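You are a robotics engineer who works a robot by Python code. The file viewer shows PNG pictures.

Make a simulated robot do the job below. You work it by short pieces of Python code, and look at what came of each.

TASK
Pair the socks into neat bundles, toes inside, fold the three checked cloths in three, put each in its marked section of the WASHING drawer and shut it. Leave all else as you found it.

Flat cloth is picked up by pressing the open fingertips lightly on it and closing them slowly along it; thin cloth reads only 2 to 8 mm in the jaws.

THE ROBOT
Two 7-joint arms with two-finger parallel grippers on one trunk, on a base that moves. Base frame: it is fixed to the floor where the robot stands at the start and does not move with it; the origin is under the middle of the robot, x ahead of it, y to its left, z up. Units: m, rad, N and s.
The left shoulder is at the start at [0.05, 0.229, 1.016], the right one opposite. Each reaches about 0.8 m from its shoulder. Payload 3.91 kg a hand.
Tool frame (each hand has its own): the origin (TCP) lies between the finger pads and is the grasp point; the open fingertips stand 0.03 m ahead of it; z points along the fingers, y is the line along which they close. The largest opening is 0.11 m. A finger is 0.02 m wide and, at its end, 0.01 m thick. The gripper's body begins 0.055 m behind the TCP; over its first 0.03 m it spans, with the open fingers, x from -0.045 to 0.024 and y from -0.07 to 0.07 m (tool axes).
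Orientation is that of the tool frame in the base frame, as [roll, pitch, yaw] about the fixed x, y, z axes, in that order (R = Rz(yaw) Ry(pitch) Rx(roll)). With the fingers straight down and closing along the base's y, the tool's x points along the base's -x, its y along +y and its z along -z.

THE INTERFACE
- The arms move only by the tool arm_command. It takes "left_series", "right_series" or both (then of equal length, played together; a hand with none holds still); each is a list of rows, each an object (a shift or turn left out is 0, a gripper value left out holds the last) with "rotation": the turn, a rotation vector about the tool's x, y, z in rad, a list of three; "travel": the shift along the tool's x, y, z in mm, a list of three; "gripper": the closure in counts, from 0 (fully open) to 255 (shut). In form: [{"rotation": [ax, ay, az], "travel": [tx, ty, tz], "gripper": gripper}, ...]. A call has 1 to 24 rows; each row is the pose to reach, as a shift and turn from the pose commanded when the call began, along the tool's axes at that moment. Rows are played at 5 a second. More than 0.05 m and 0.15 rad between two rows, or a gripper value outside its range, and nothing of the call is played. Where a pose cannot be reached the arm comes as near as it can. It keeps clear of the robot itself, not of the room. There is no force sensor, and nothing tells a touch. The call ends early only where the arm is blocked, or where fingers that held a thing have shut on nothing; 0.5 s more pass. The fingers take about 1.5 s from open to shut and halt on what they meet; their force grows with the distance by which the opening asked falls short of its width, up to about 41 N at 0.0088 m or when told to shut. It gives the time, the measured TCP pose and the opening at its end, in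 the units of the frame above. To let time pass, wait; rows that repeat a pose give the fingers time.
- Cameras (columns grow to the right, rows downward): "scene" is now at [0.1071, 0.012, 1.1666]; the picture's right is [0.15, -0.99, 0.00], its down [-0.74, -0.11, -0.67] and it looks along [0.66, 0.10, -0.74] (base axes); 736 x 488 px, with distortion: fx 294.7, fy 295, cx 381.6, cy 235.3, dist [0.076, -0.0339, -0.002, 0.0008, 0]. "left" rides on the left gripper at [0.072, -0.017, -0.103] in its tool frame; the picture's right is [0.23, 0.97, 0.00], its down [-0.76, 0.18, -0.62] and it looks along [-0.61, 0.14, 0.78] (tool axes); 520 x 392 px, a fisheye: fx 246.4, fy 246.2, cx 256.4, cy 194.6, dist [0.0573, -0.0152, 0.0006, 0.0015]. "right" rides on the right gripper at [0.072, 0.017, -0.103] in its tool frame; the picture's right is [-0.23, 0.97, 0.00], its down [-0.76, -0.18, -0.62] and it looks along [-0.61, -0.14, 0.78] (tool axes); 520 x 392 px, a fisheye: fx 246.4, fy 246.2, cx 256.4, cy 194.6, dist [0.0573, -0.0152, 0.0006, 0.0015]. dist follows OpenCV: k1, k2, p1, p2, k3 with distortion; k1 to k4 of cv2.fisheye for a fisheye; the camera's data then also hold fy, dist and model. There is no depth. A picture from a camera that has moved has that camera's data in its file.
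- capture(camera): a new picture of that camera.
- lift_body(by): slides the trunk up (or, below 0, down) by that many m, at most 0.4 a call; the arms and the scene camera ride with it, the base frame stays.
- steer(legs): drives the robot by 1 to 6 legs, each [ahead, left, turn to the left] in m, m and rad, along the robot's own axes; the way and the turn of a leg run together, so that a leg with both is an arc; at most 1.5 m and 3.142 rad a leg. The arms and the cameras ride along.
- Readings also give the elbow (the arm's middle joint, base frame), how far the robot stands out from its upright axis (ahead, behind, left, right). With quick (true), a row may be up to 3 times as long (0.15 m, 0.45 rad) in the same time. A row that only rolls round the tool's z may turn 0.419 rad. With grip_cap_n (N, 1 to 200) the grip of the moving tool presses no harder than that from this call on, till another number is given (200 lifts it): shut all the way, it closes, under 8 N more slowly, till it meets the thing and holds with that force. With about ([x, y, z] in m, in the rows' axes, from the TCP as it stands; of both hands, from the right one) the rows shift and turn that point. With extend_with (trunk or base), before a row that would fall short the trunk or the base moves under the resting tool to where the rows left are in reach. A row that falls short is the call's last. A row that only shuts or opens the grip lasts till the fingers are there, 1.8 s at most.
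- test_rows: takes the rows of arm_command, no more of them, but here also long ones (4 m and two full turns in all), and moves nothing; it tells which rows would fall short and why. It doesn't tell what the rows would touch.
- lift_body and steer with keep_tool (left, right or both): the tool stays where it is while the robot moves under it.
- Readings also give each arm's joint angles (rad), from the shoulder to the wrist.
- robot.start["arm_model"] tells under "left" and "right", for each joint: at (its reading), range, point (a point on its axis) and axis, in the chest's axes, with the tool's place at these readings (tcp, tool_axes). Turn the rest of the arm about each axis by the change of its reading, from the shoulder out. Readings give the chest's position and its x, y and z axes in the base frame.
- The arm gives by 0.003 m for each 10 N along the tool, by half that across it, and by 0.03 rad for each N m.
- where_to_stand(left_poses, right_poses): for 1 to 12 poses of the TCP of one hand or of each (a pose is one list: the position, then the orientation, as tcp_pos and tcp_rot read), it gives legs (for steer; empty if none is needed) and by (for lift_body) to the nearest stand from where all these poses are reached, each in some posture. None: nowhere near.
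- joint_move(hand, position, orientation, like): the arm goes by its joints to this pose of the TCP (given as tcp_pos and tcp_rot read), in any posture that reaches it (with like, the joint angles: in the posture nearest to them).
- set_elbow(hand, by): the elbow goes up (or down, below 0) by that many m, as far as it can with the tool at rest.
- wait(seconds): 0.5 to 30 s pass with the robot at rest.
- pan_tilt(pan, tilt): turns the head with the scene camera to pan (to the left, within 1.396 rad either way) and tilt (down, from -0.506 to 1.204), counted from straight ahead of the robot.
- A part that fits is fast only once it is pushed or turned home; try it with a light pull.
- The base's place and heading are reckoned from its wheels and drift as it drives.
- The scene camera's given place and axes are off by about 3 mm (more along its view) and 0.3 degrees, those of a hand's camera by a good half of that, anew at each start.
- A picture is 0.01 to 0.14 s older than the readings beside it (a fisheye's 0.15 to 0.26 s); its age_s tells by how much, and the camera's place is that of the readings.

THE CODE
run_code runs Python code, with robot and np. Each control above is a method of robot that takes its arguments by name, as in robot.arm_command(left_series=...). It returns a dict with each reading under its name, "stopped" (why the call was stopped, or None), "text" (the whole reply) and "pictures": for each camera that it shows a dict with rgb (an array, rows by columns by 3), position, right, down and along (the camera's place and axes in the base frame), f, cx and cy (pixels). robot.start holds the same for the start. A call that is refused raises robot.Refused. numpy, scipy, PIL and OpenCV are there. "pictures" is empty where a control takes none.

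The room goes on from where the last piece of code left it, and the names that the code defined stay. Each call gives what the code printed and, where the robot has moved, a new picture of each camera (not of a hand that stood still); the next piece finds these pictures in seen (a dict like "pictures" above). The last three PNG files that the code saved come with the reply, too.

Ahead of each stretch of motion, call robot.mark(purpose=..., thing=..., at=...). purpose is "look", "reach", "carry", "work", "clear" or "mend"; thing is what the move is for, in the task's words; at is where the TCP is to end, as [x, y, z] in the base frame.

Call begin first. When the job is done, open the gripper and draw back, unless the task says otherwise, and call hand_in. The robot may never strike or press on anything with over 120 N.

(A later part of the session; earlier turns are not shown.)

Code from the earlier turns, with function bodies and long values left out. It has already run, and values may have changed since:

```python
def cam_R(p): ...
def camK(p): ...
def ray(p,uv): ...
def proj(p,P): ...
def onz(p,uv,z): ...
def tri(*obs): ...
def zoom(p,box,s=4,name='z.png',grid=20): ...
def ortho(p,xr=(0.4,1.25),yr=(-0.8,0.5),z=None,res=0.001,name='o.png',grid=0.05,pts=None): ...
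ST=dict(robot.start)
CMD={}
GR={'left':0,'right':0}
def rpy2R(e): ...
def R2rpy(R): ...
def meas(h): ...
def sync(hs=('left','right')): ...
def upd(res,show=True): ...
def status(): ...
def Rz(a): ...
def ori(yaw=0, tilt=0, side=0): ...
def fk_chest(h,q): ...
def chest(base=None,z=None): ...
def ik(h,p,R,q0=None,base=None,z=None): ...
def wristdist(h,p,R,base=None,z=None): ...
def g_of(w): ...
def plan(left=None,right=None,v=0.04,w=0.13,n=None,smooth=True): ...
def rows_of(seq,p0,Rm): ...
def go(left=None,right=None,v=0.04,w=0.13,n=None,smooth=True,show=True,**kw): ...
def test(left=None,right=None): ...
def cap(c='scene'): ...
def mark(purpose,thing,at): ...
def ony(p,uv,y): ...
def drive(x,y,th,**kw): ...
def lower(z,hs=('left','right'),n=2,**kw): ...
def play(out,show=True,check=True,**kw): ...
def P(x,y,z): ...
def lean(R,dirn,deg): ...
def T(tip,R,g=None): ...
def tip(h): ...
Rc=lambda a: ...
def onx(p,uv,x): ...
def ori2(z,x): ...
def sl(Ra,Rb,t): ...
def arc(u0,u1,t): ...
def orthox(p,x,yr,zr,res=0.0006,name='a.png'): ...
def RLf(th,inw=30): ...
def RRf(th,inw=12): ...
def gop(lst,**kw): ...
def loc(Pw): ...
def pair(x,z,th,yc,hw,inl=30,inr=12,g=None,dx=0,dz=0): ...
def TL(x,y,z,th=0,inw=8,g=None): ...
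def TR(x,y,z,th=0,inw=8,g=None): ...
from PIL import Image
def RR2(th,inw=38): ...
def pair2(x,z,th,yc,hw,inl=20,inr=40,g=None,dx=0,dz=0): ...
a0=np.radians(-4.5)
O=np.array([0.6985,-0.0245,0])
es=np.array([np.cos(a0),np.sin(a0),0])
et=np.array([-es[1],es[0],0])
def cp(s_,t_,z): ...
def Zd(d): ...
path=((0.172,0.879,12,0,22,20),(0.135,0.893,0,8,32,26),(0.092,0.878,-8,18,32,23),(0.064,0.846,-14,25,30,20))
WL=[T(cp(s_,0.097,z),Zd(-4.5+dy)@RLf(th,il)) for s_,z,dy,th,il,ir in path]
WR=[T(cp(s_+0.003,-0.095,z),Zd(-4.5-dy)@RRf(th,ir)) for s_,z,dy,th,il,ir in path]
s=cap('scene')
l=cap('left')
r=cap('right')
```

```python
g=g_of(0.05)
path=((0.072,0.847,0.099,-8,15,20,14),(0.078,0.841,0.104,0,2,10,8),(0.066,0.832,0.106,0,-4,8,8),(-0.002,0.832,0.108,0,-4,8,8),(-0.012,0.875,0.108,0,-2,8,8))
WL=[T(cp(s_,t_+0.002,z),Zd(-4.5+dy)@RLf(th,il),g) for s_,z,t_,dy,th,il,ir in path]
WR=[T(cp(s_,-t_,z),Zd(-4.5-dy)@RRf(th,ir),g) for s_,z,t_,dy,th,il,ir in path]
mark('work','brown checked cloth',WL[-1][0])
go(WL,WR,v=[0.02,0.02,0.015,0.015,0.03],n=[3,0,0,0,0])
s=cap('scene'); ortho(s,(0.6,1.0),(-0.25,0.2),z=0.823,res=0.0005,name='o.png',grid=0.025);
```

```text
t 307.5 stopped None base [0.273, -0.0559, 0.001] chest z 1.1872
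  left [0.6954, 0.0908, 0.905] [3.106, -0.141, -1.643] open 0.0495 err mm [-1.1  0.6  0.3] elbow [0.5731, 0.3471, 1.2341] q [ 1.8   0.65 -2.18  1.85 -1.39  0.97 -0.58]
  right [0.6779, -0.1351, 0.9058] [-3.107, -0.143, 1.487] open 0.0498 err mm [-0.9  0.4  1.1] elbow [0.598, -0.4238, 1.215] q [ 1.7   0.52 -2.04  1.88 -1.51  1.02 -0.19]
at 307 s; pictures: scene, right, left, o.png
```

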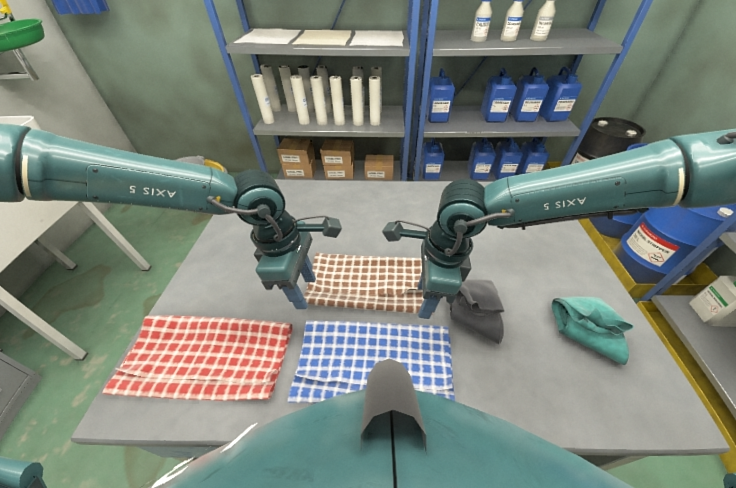

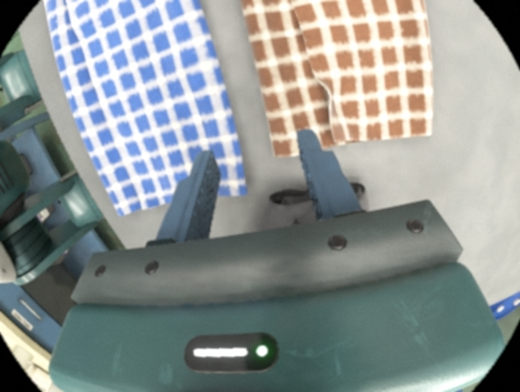

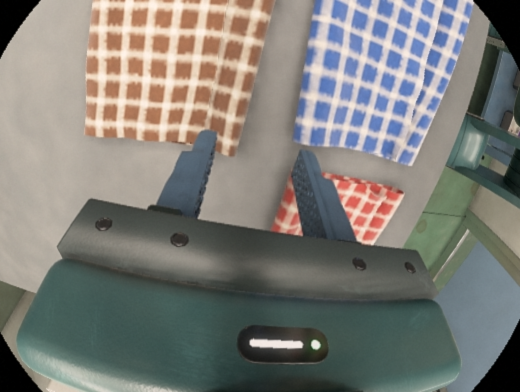

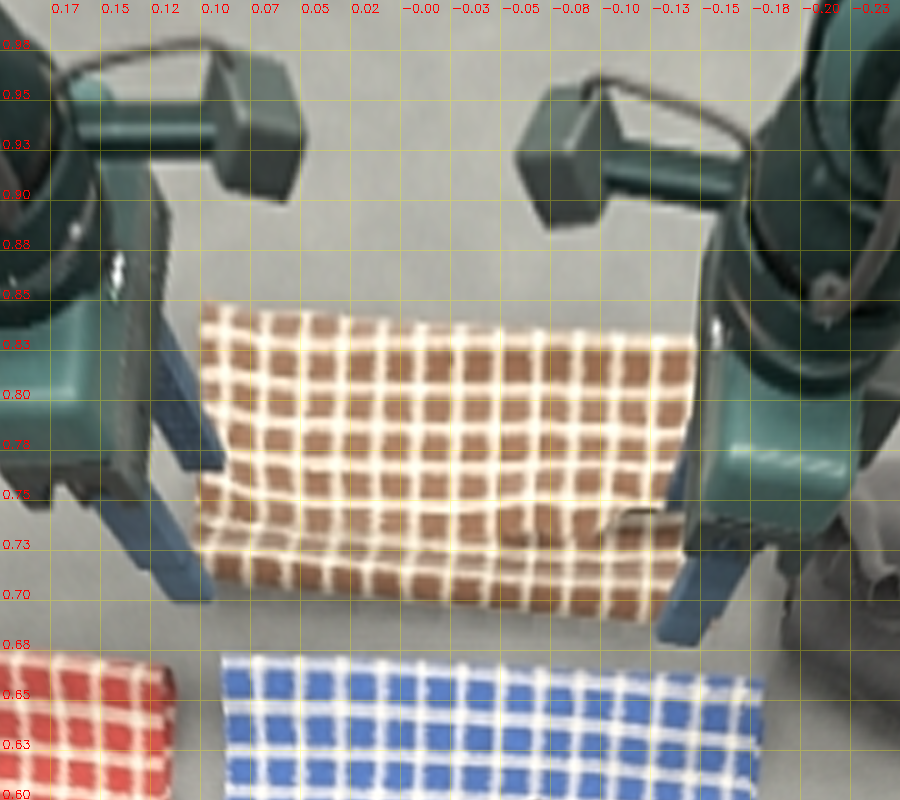

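```python
l=cap('left'); r=cap('right')
Image.fromarray(np.hstack([zoom(l,(70,0,290,170),3,None),zoom(r,(230,0,450,170),3,None)])).save('a.png')
zoom(r,(270,40,380,170),8,'b.png');
```

```text
at 307 s; pictures: a.png, b.png
```

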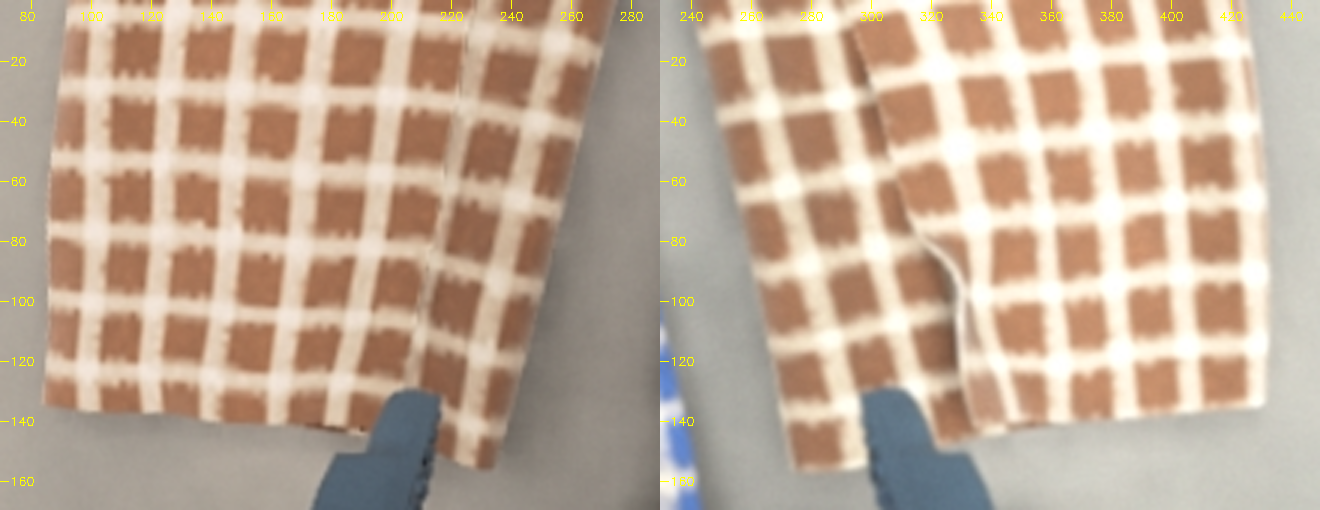

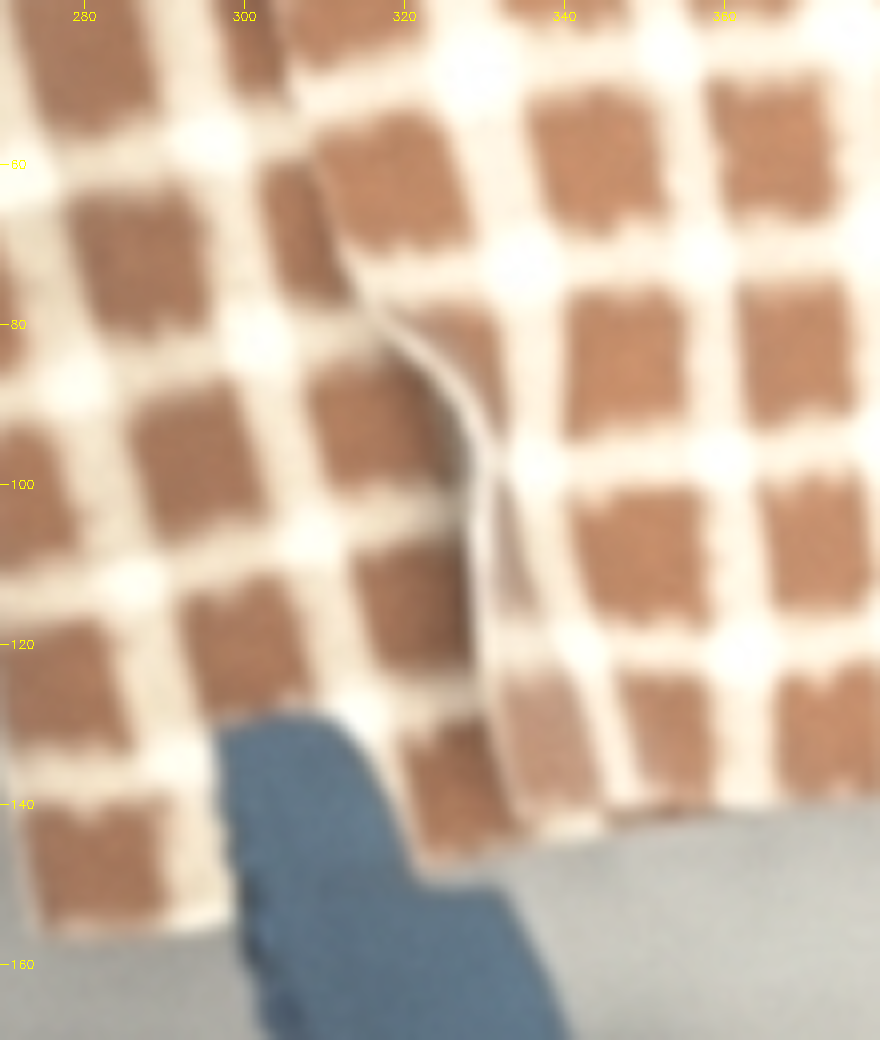

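```python
def shiftwp(wps,b):
    bx,by,bt=ST['robot x, y, heading']; M=Rz(bt-b[2])
    return [(M@(np.array(w[0])-[b[0],b[1],0])+[bx,by,0],M@w[1],None) for w in wps]
def testat(b,left=None,right=None):
    return test(None if left is None else shiftwp(left,b),None if right is None else shiftwp(right,b))
print(ST['stands out'],ST['chest position'],ST['trunk travel left (down, up)'])
for b in ((0.04,0.0,0),(0.04,-0.06,0),(0.04,0.06,0)):
  for th,inw in ((38,0),(38,25),(45,35)):
    print(b,th,inw,end=' ')
    R=RLf(th,inw)
    testat(b,[T((0.42,0.11,0.90),R),T((0.41,0.11,0.77),R),T((0.46,0.10,0.712),R),T((0.36,0.10,0.712),R),T((0.28,0.10,0.712),R),T((0.21,0.10,0.712),R)])
```

```text
[0.49, 0.3, 0.48, 0.44] [0.2709, -0.0568, 1.1872] [-0.407, 0.096]
(0.04, 0.0, 0) 38 0 left hand would fall short: row 4, 5, 6 (row 4: joint 3, 5 at its end (1 is at the shoulder); short by 0.056 m and 0.017 rad; no clear posture reaches the last pose from here; it does with the base -0.141 m ahead and 0.141 to the left; with extend_with the robot looks for a place from which the rows are in reach)
(0.04, 0.0, 0) 38 25 left hand would fall short: row 5, 6 (row 5: the arm would meet the robot's body; short by 0.018 m and 0.0 rad; no clear posture reaches the last pose from here; it does with the base -0.1 m ahead and 0.0 to the left; with extend_with the robot looks for a place from which the rows are in reach)
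(0.04, 0.0, 0) 45 35 left hand would fall short: row 5, 6 (row 5: the arm would meet the robot's body; short by 0.033 m and 0.0 rad; no clear posture reaches the last pose from here; it does with the base -0.071 m ahead and -0.071 to the left; with extend_with the robot looks for a place from which the rows are in reach)
(0.04, -0.06, 0) 38 0 left hand would fall short: row 2, 3, 4, 5, 6 (row 2: joint 3, 5 at its end (1 is at the shoulder); short by 0.056 m and 0.017 rad; no clear posture reaches the last pose from here; it does with the base -0.071 m ahead and -0.071 to the left; with extend_with the robot looks for a place from which the rows are in reach)
(0.04, -0.06, 0) 38 25 left hand would fall short: row 5, 6 (row 5: the arm would meet the robot's body; short by 0.018 m and 0.0 rad; no clear posture reaches the last pose from here; it does with the base -0.1 m ahead and 0.0 to the left; with extend_with the robot looks for a place from which the rows are in reach)
(0.04, -0.06, 0) 45 35 left hand would fall short: row 5, 6 (row 5: the arm would meet the robot's body; short by 0.021 m and 0.0 rad; no clear posture reaches the last pose from here; it does with the base -0.1 m ahead and 0.0 to the left; with extend_with the robot looks for a place from which the rows are in reach)
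(0.04, 0.06, 0) 38 0 left hand would fall short: row 5, 6 (row 5: the arm would meet the robot's body; short by 0.031 m and 0.0 rad; no clear posture reaches the last pose from here; it does with the base -0.141 m ahead and 0.141 to the left; with extend_with the robot looks for a place from which the rows are in reach)
(0.04, 0.06, 0) 38 25 left hand would fall short: row 2, 3, 4, 5, 6 (row 2: joint 5 at its end (1 is at the shoulder); short by 0.097 m and 0.0 rad; no clear posture reaches the last pose from here; it does with the base -0.1 m ahead and 0.0 to the left; with extend_with the robot looks for a place from which the rows are in reach)
(0.04, 0.06, 0) 45 35 left hand would fall short: row 5, 6 (row 5: the arm would meet the robot's body; short by 0.04 m and 0.0 rad; no clear posture reaches the last pose from here; it does with the base -0.1 m ahead and 0.0 to the left and the trunk moved by -0.15; with extend_with the robot looks for a place from which the rows are in reach)
at 307 s; pictures: scene
```

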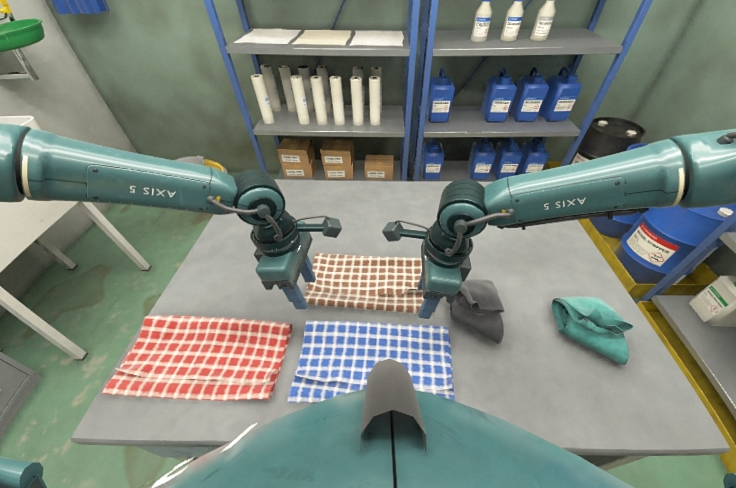

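```python
mark('reach','WASHING drawer',(0.52,0.15,0.905))
drive(0.09,0.0,0.0)
s=cap('scene'); zoom(s,(150,280,560,440),3,'a.png');
```

```text
t 309.3 stopped None base [0.0914, -0.0009, -0.002] chest z 1.1871
  left [0.5121, 0.1457, 0.905] [3.105, -0.141, -1.644] open 0.0495 err mm [0. 0. 0.] elbow [0.39, 0.4018, 1.234] q [ 1.8   0.65 -2.18  1.85 -1.39  0.97 -0.58]
  right [0.4942, -0.0797, 0.9058] [-3.107, -0.141, 1.487] open 0.0498 err mm [0. 0. 0.] elbow [0.414, -0.3689, 1.215] q [ 1.7   0.52 -2.04  1.87 -1.51  1.02 -0.19]
at 309 s; pictures: scene, right, left, a.png
```

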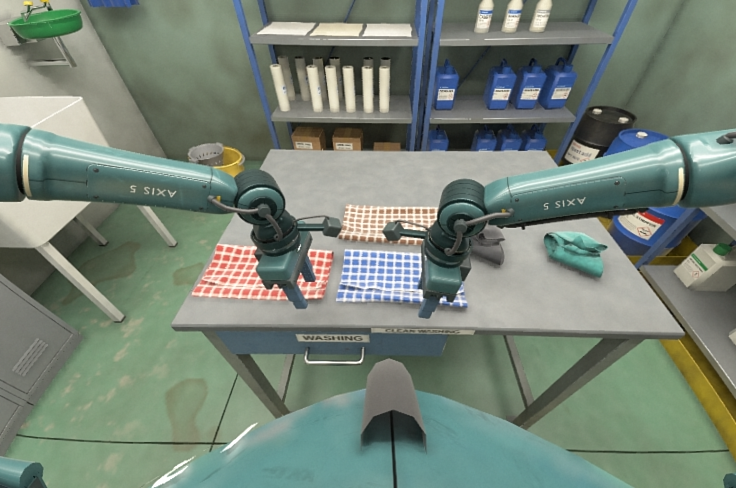

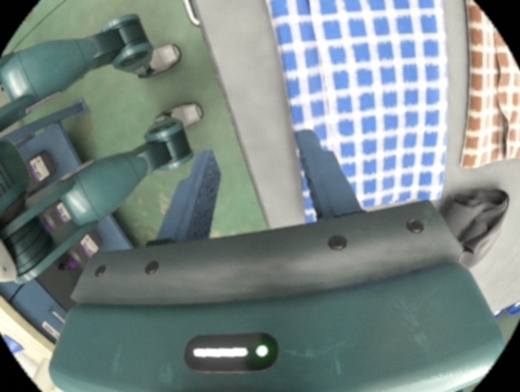

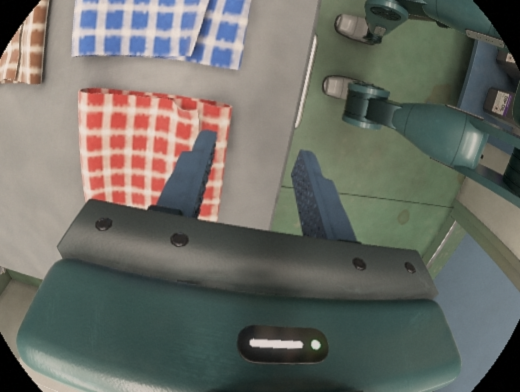

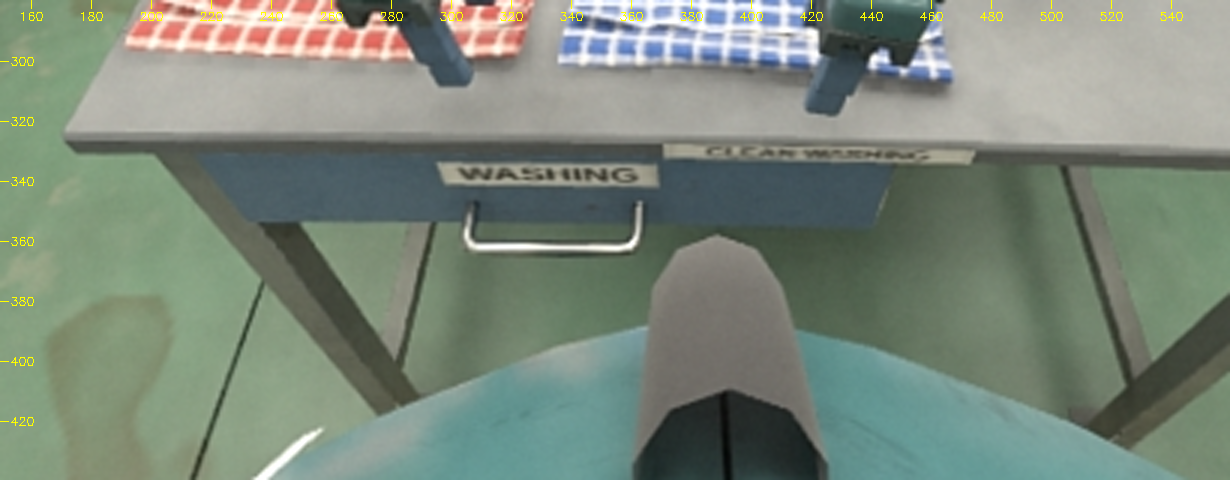

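```python
l=cap('left'); r=cap('right')
zoom(l,(270,0,520,260),4,'a.png'); zoom(r,(0,0,250,330),3,'b.png'); zoom(s,(290,325,385,375),10,'c.png',grid=10);
```

```text
at 309 s; pictures: a.png, b.png, c.png
```

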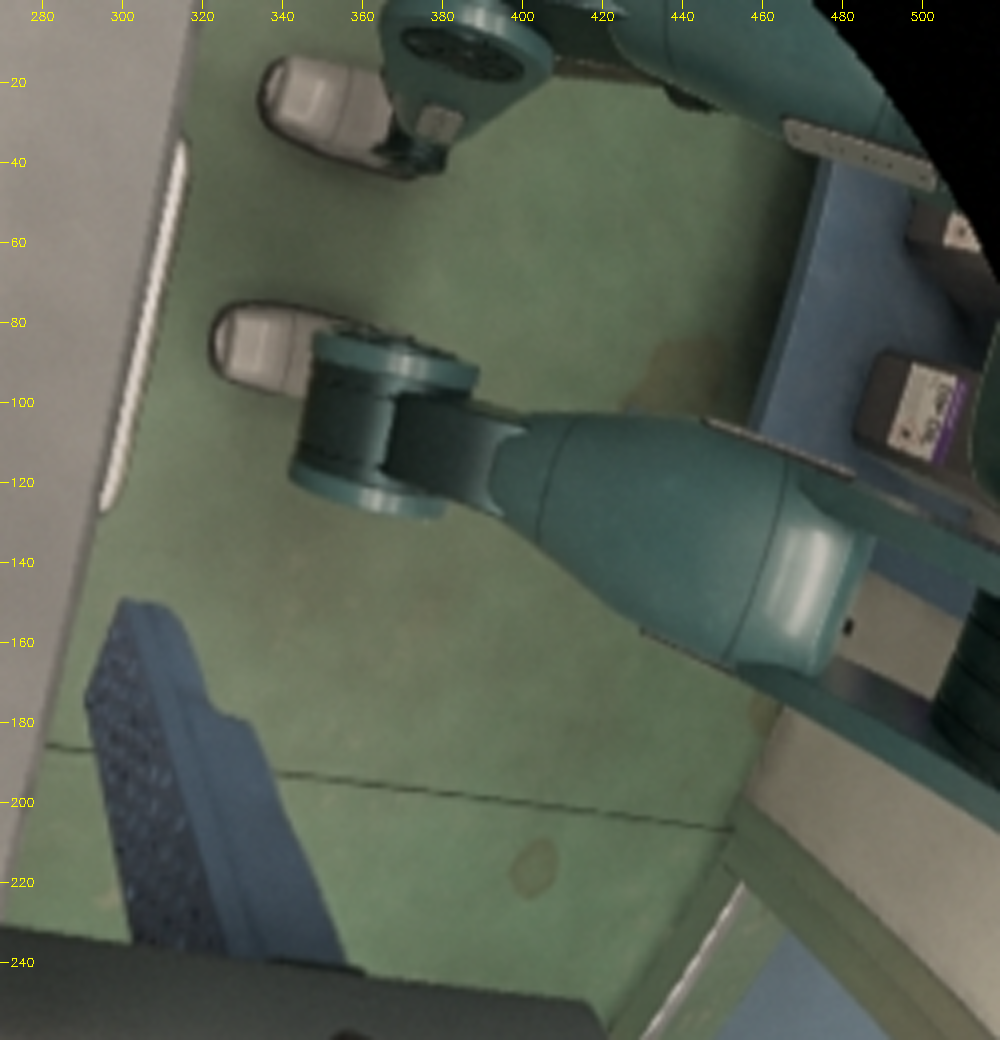

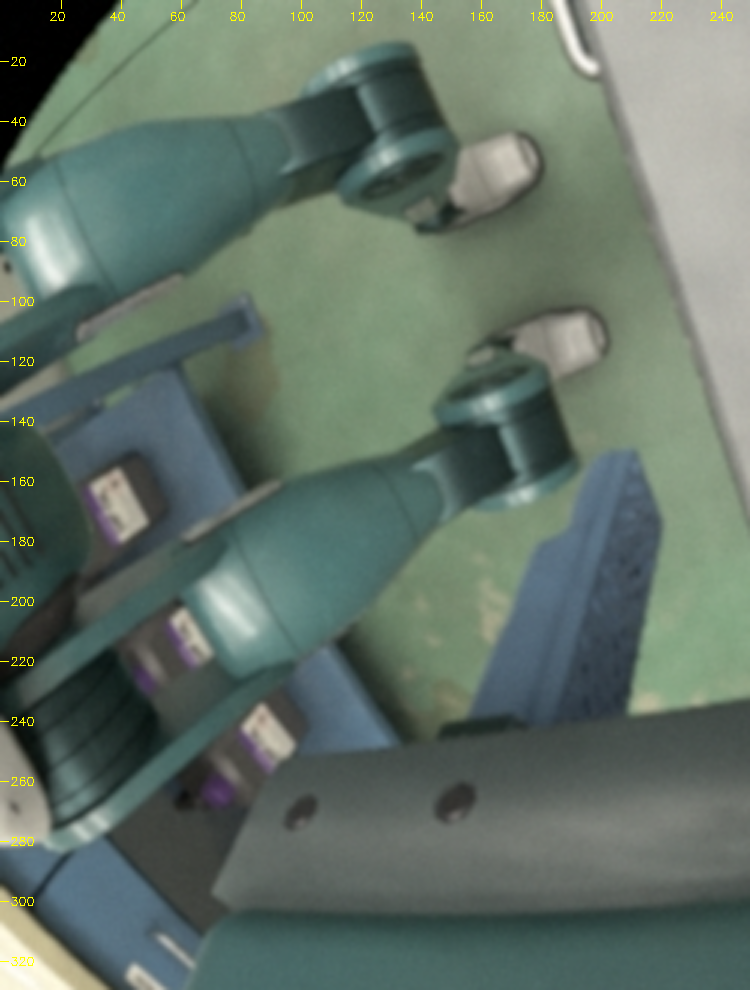

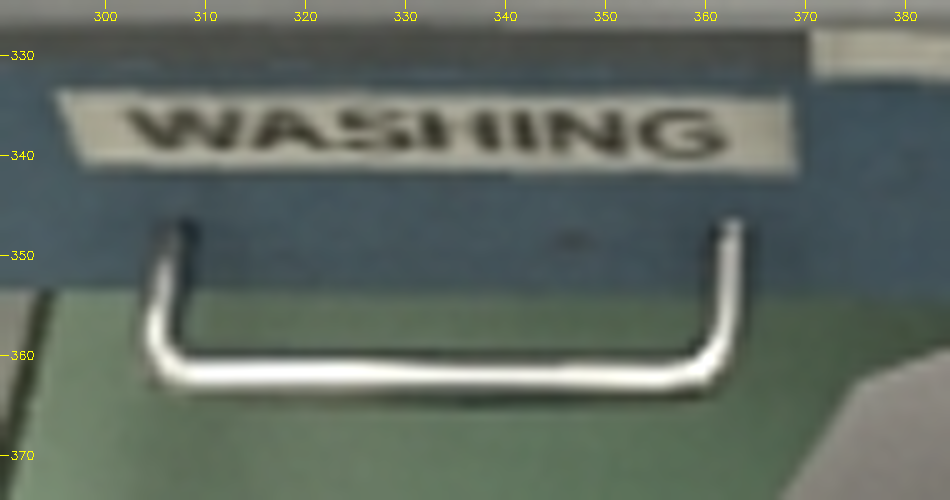

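```python
print('handle left bend',tri((s,(306.5,360.5)),(l,(296.5,124))))
print('handle right bend',tri((s,(361,361)),(l,(314,38)),(r,(193.5,21))))
print('bar from z',[onz(s,(334,362.3),z).round(4) for z in (0.71,0.72,0.73)], 'left cam',[onz(l,(305.5,80),z).round(4) for z in (0.71,0.72,0.73)])
print('root',[onz(s,(363,347),z).round(4) for z in (0.715,0.72,0.725)])
print('bench leg floor',onz(r,(81,108),0.0), 'shelf edge',onz(l,(466,70),0.15),onz(l,(466,70),0.2))
print('knee L front',tri((l,(345,98)),(r,(146,28))),'toe L',tri((l,(323,85)),(r,(180,51))))
print('thigh top',tri((l,(472,150)),(r,(13,80))))
```

```text
handle left bend (array([0.451 , 0.1518, 0.7327]), [0.0, 0.0])
handle right bend (array([0.4497, 0.0455, 0.7292]), [0.0048, 0.0037, 0.0016])
bar from z [array([[0.4561, 0.099 , 0.71  ]]), array([[0.4521, 0.0974, 0.72  ]]), array([[0.448 , 0.0958, 0.73  ]])] left cam [array([[0.445 , 0.0996, 0.71  ]]), array([[0.4478, 0.0992, 0.72  ]]), array([[0.4505, 0.0988, 0.73  ]])]
root [array([[0.4862, 0.039 , 0.715 ]]), array([[0.4839, 0.0387, 0.72  ]]), array([[0.4816, 0.0384, 0.725 ]])]
bench leg floor [[-0.424483    0.11876822  0.        ]] shelf edge [[-0.42492914 -0.12983449  0.15      ]] [[-0.36987031 -0.11729353  0.2       ]]
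knee L front (array([0.3054, 0.1252, 0.5312]), [0.0005, 0.0005]) toe L (array([0.1771, 0.1326, 0.0103]), [0.0005, 0.0005])
thigh top (array([0.1239, 0.13  , 0.7243]), [0.0006, 0.0006])
at 309 s; pictures: none, as the robot has not moved
```

```python
H=np.array([0.450,0.098,0.726])
def bodymaxx(tp,R):
    c=np.array([[x,y,z] for x in(-0.045,0.024) for y in(-0.07,0.07) for z in(-0.085,-0.115)]); w=tp+c@R.T; i=w[:,0].argmax(); return w[i].round(3)
for th,inw in ((45,0),(48,15),(50,25),(55,20),(60,25),(60,40),(70,30)):
    R=RLf(th,inw); z=R[:,2]; tp=H+0.012*z
    print(th,inw,bodymaxx(tp,R),end=' ')
    t=robot.test_rows(left_series=rows_of([w[:2]+(GR['left'],) for w in [T((0.42,0.14,0.87),sl(CMD['left'][1],R,0.5)),T(tp-0.06*z,R),T(tp,R),T(tp-[0.03,0,0],R),T(tp-[0.06,0,0],R),T(tp-[0.09,0,0],R)]],*CMD['left'])); print(t['text'][:150])
```

```text
45 0 [0.448 0.143 0.827] left hand would fall short: row 2, 3, 4, 5, 6 (row 2: joint 3, 5 at its end (1 is at the shoulder); short by 0.028 m and 0.087 rad; no clear posture r
48 15 [0.453 0.16  0.817] left hand would fall short: row 2, 3, 4, 5, 6 (row 2: joint 5 at its end (1 is at the shoulder); short by 0.087 m and 0.314 rad; no clear posture reac
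50 25 [0.459 0.17  0.81 ] left hand would fall short: row 6 (row 6: the arm would meet the robot's body; short by 0.009 m and 0.0 rad; another posture of the arm reaches the la
55 20 [0.447 0.165 0.814] left hand would fall short: row 2, 3, 4, 5, 6 (row 2: joint 4, 5 at its end (1 is at the shoulder); short by 0.107 m and 0.419 rad; no clear posture r
60 25 [0.444 0.17  0.81 ] left hand would fall short: row 6 (row 6: the arm would meet the robot's body; short by 0.028 m and 0.0 rad; no clear posture reaches the last pose fr
60 40 [0.462 0.179 0.8  ] left hand would fall short: row 6 (row 6: the arm would meet the robot's body; short by 0.009 m and 0.0 rad; the last pose is in reach with the trunk 
70 30 [0.436 0.173 0.806] left hand would fall short: row 1, 5, 6 (row 1: joint 4, 5 at its end (1 is at the shoulder); short by 0.003 m and 0.017 rad; no clear posture reaches
at 309 s; pictures: scene
```

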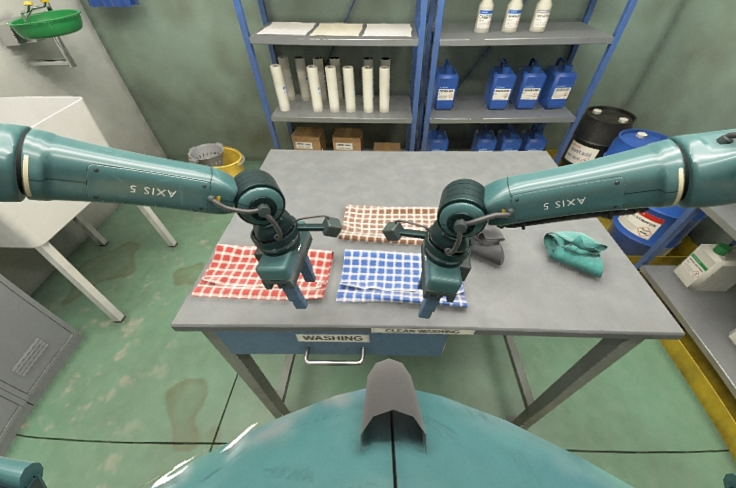

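```python
RH=RLf(50,25); zH=RH[:,2]; nH=np.array([np.cos(np.radians(50)),0,np.sin(np.radians(50))])
tpH=H+0.012*zH-0.001*nH
mark('reach','WASHING drawer',tpH-0.07*zH)
go([T((0.43,0.14,0.865),sl(CMD['left'][1],RH,0.5),g_of(0.035)),T(tpH-0.075*zH+[0,0,0.015],RH,g_of(0.026)),T(tpH-0.04*zH,RH)],v=0.03)
l=cap('left'); s=cap('scene')
zoom(l,(160,40,380,240),4,'a.png'); zoom(s,(260,300,400,400),7,'b.png')
print(proj(l,np.array([H,H+[0,0.04,0],H-[0,0.04,0]])))
```

```text
t 315.2 stopped None base [0.0909, -0.0008, -0.002] chest z 1.1869
  left [0.41, 0.1227, 0.759] [-2.22, -0.272, -1.915] open 0.0257 err mm [ 0.9  0.2 -0. ] elbow [-0.0062, 0.288, 0.9181] q [-0.55  0.21 -0.22  2.06 -2.71  0.57 -1.7 ]
  right [0.4938, -0.0797, 0.9055] [-3.107, -0.141, 1.487] open 0.0498 err mm [-0.4  0.  -0.3] elbow [0.4131, -0.3682, 1.216] q [ 1.71  0.52 -2.04  1.88 -1.51  1.02 -0.19]
[[255.39250006 134.00642202]
 [244.17921286 188.21638428]
 [267.09918675  79.32968437]]
at 315 s; pictures: scene, left, a.png, b.png
```

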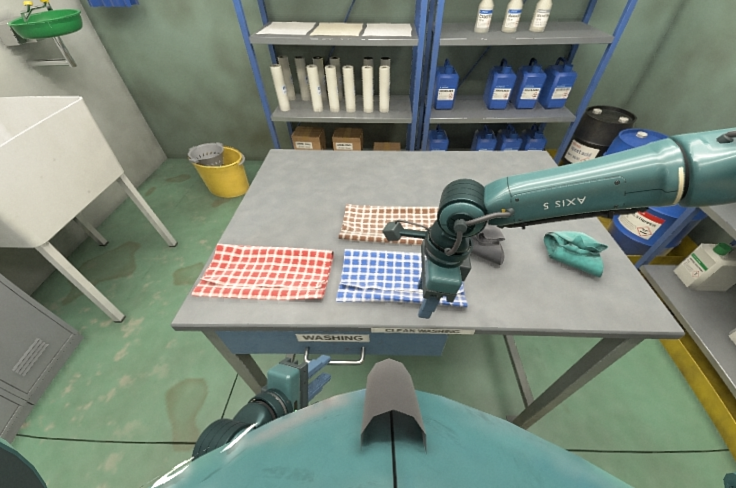

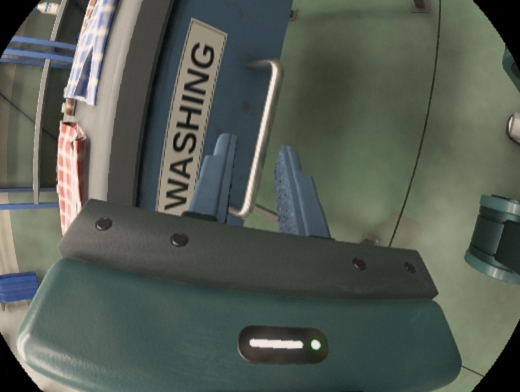

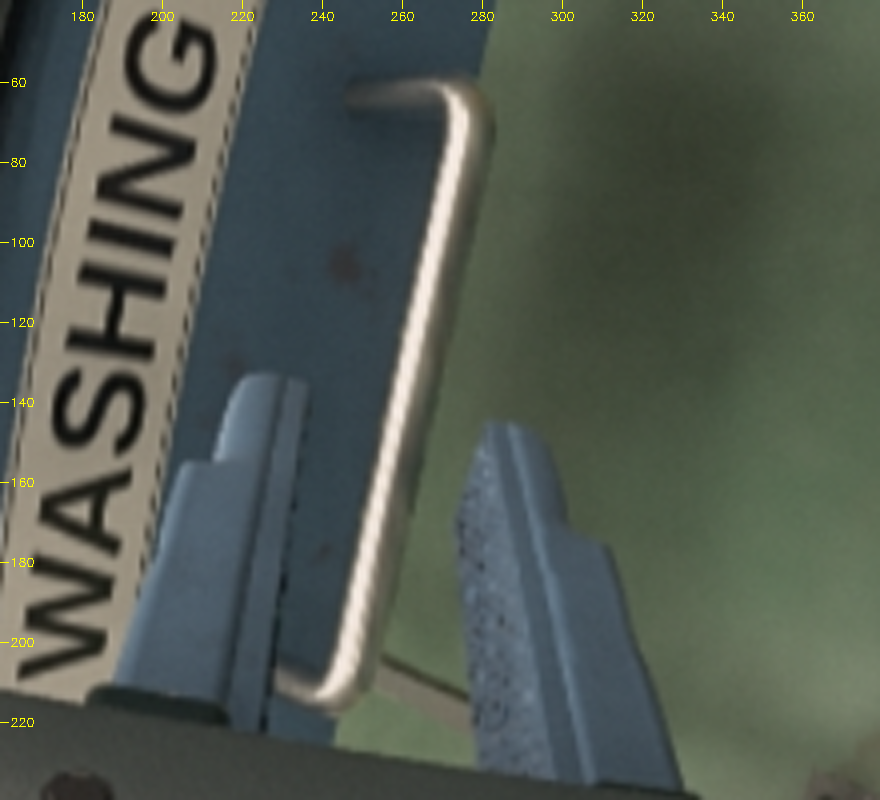

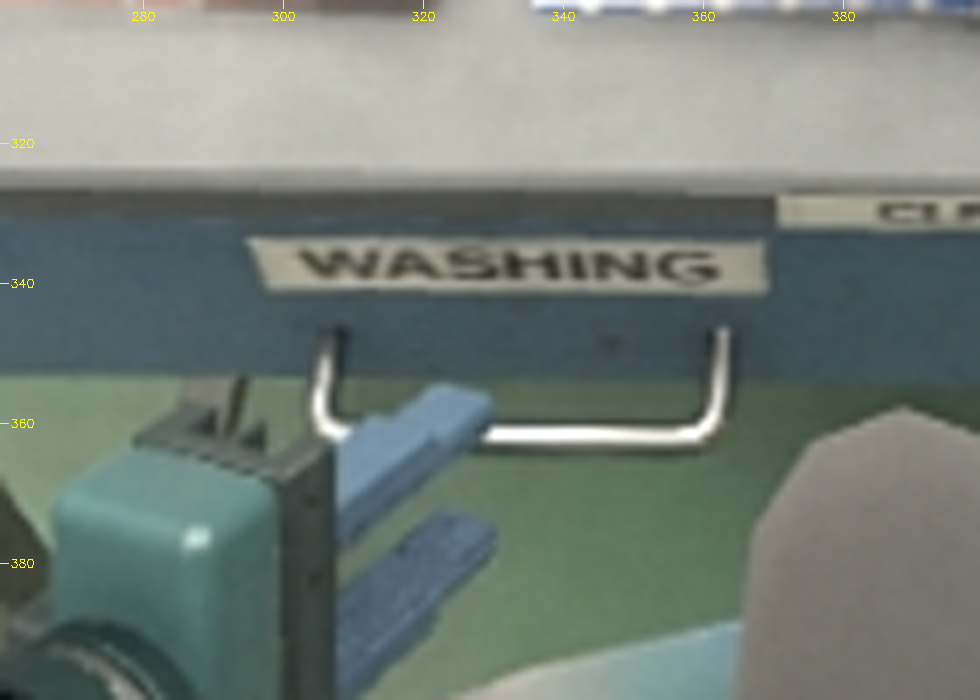

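```python
print(tri((s,(360.5,360.5)),(l,(276.5,66))), tri((s,(363,347)),(l,(247,64))), tri((s,(346.5,348.5)),(l,(245.5,106))))
def planen(p,a,b):
    n=np.cross(ray(p,a)[0],ray(p,b)[0]); n/=np.linalg.norm(n); return n,n@p['position']
n1,d1=planen(s,(330,362.3),(355,362.6)); n2,d2=planen(l,(272.5,90),(250.5,190))
Hn=np.linalg.solve(np.array([n1,n2,[0,1,0]]),[d1,d2,0.098]); print(Hn,(Hn-H)@nH,(Hn-H)@zH)
```

```text
(array([0.4576, 0.0427, 0.7121]), [0.0007, 0.0007]) (array([0.4857, 0.0398, 0.7163]), [0.001, 0.001]) (array([0.4853, 0.0755, 0.709 ]), [0.0001, 0.0001])
[0.45358752 0.098      0.71477935] -0.006289501725950306 0.009027450246079875
at 315 s; pictures: none, as the robot has not moved
```

```python
H=np.array([0.4515,0.098,0.7185]); tpH=H+0.013*zH-0.0005*nH
mark('reach','WASHING drawer',tpH-0.03*zH)
go([T(tpH-0.025*zH,RH),T(tpH,RH),T(tpH,RH,255)],v=0.015,n=[0,0,3],smooth=False)
l=cap('left'); zoom(l,(160,40,380,240),4,'a.png');
```

```text
t 317.7 stopped None base [0.0909, -0.0008, -0.002] chest z 1.1869
  left [0.4389, 0.1046, 0.7261] [-2.225, -0.272, -1.916] open 0.0096 err mm [-0.5 -0.6 -1.9] elbow [0.0271, 0.2731, 0.9] q [-0.43  0.16 -0.27  1.88 -2.72  0.53 -1.72]
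  right [0.4939, -0.0798, 0.9056] [-3.107, -0.141, 1.487] open 0.0498 err mm [-0.3 -0.1 -0.2] elbow [0.4131, -0.3682, 1.216] q [ 1.71  0.52 -2.04  1.88 -1.51  1.02 -0.19]
at 318 s; pictures: scene, left, a.png
```

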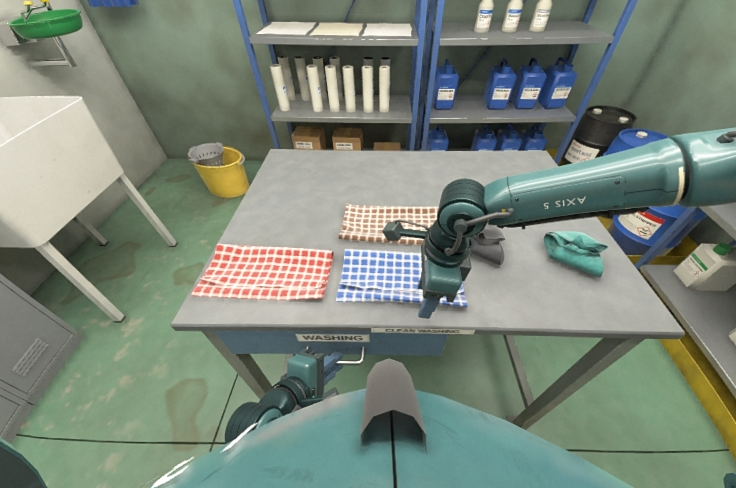

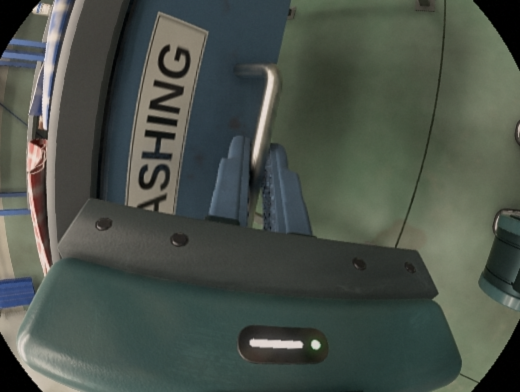

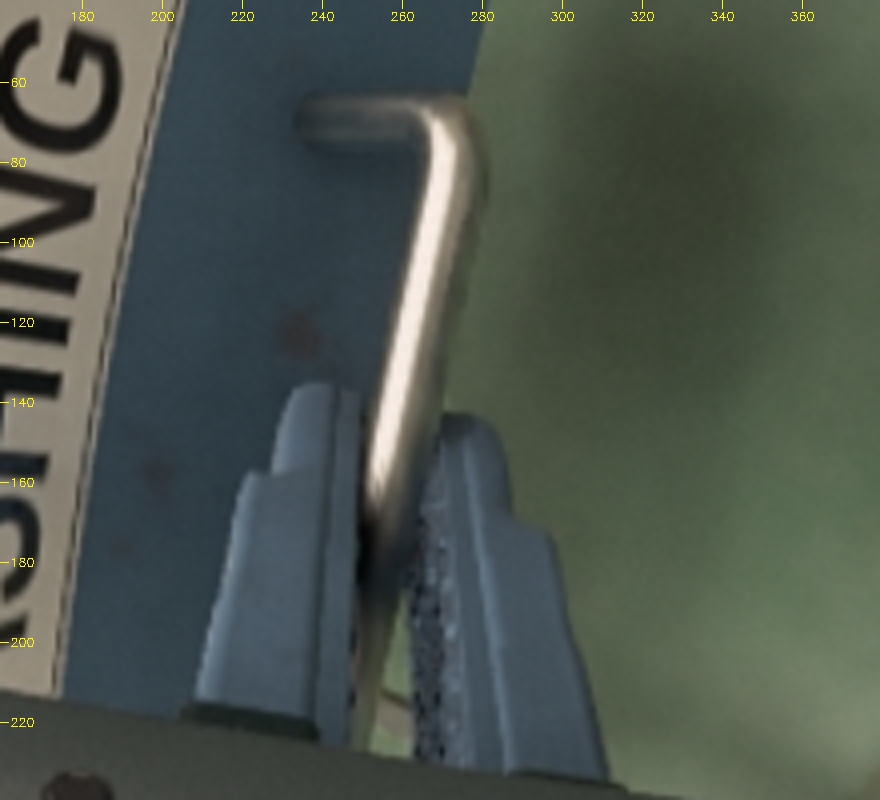

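```python
tp1=tpH+[-0.06,0.0005,-0.002]
mark('work','WASHING drawer',tp1-0.03*zH)
go([T(tpH+[-0.008,0,-0.002],RH),T(tp1,RH)],v=[0.005,0.012])
```

```text
t 319.5 stopped None base [0.0909, -0.0008, -0.002] chest z 1.187
  left [0.3866, 0.1055, 0.7263] [-2.208, -0.27, -1.92] open 0.0096 err mm [ 7.2 -0.2  0.3] elbow [-0.025, 0.2601, 0.923] q [-0.61  0.12 -0.22  1.96 -2.63  0.46 -1.91]
  right [0.4944, -0.0799, 0.905] [-3.105, -0.141, 1.487] open 0.0498 err mm [ 0.2 -0.2 -0.8] elbow [0.4131, -0.3682, 1.216] q [ 1.71  0.52 -2.04  1.88 -1.51  1.02 -0.19]
at 320 s; pictures: scene, left
```

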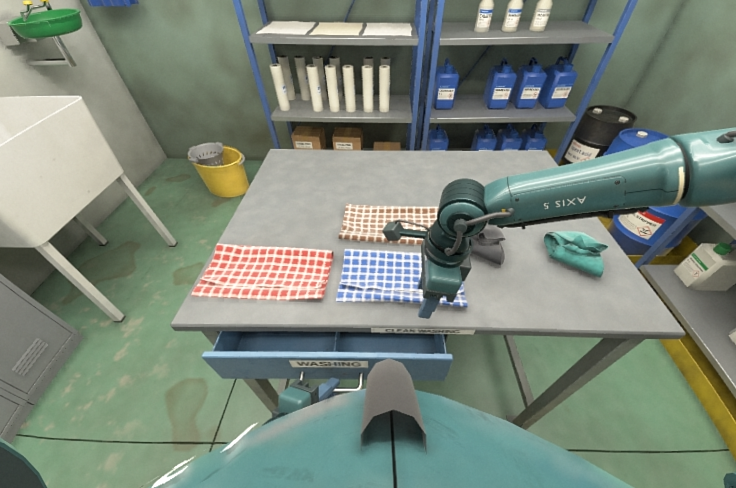

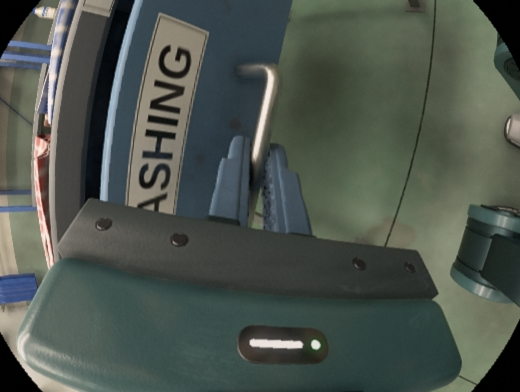

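```python
mark('work','WASHING drawer',(0.23,0.107,0.726))
res=drive(-0.06,0.0005,-0.002); print(res['text'][:300])
s=cap('scene'); zoom(s,(170,260,500,440),4,'a.png');
```

```text
t 321.0 stopped None base [-0.0626, 0.0015, -0.005] chest z 1.1867
  left [0.2325, 0.1079, 0.7263] [-2.213, -0.269, -1.918] open 0.0096 err mm [0. 0. 0.] elbow [-0.1779, 0.2622, 0.926] q [-0.63  0.12 -0.22  1.97 -2.63  0.46 -1.91]
  right [0.3445, -0.0786, 0.9054] [-3.106, -0.141, 1.485] open 0.0498 err mm [0. 0. 0.] elbow [0.2629, -0.3669, 1.2161] q [ 1.71  0.52 -2.04  1.88 -1.51  1.02 -0.19]
clock: 321.0
left_tcp_pos: [0.2325, 0.1079, 0.7263]
left_tcp_rot: [-2.213, -0.269, -1.918]
left_opening: 0.0096
left_joint angles: [-0.627, 0.119, -0.222, 1.97, -2.63, 0.457, -1.908]
left_elbow: [-0.1779, 0.2622, 0.926]
right_tcp_pos: [0.3445, -0.0786, 0.9054]
right_tcp_rot: [-3.106, -0.141, 1.485]
at 321 s; pictures: scene, right, left, a.png
```

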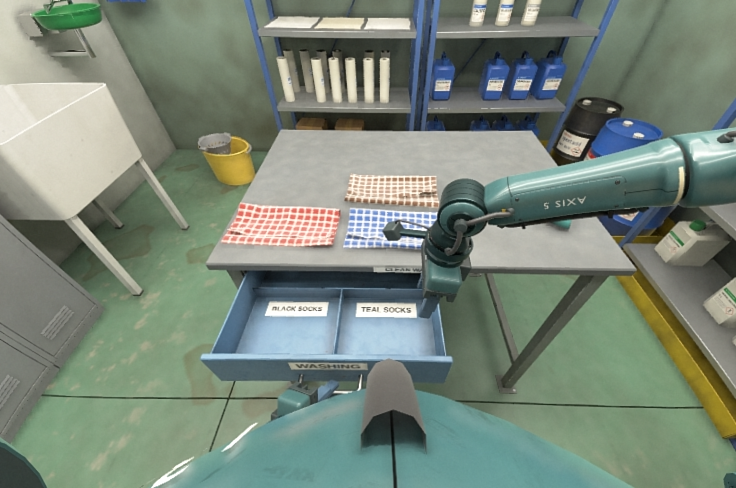

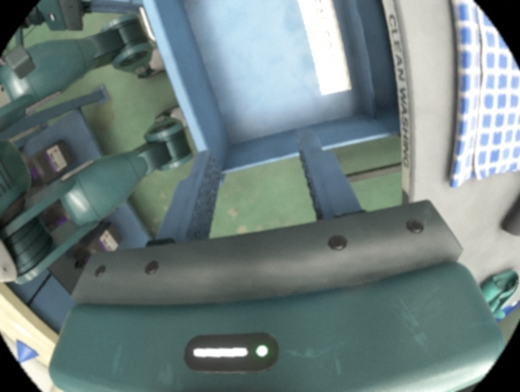

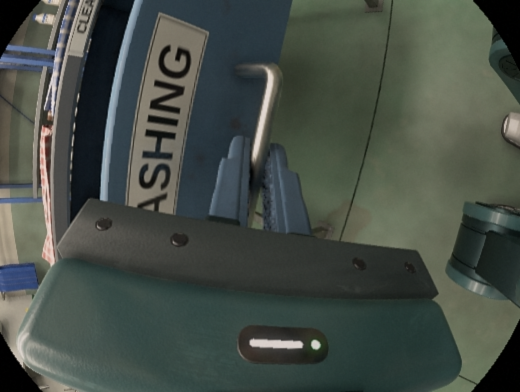

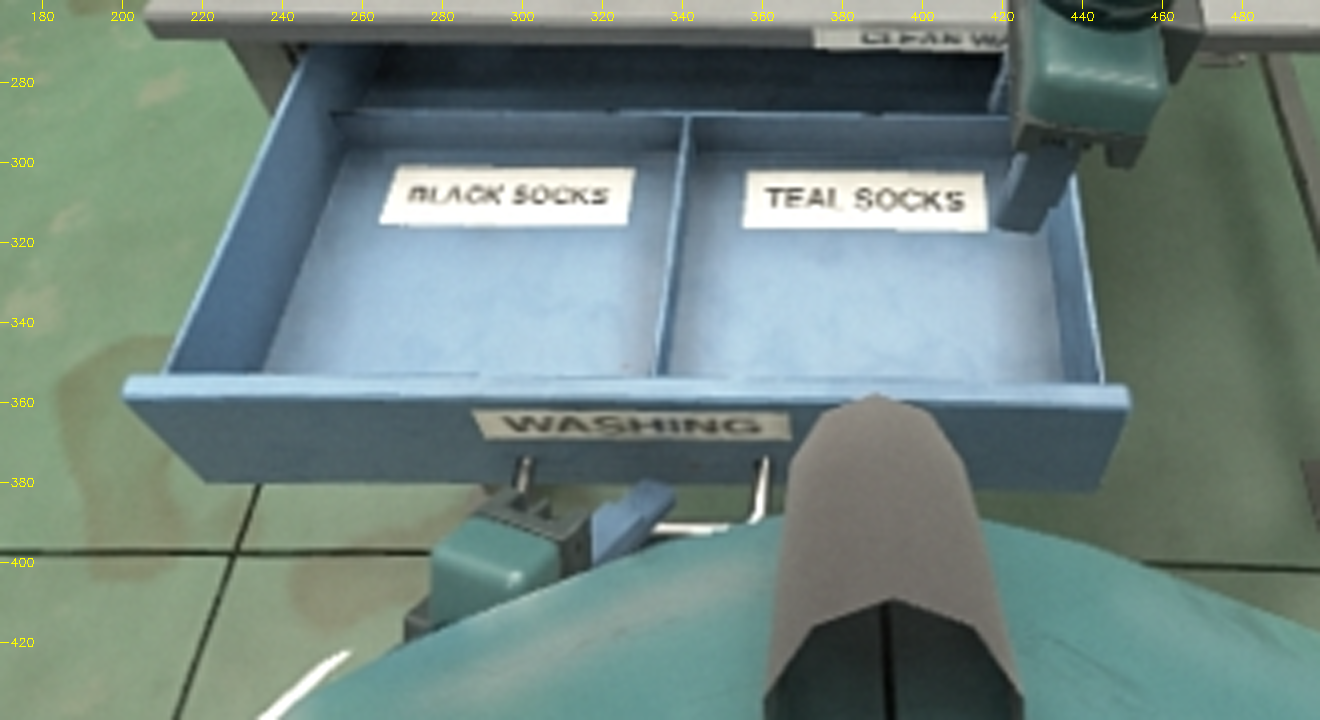

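```python
l=cap('left'); r=cap('right'); s=cap('scene')
zoom(r,(130,0,430,190),4,'a.png')
s2=dict(s); s2['rgb']=(255*(s['rgb']/255.)**0.6).astype(np.uint8)
zoom(s2,(230,255,450,325),6,'b.png',grid=10); zoom(s,(320,270,470,400),8,'c.png',grid=10);
```

```text
at 321 s; pictures: a.png, b.png, c.png
```

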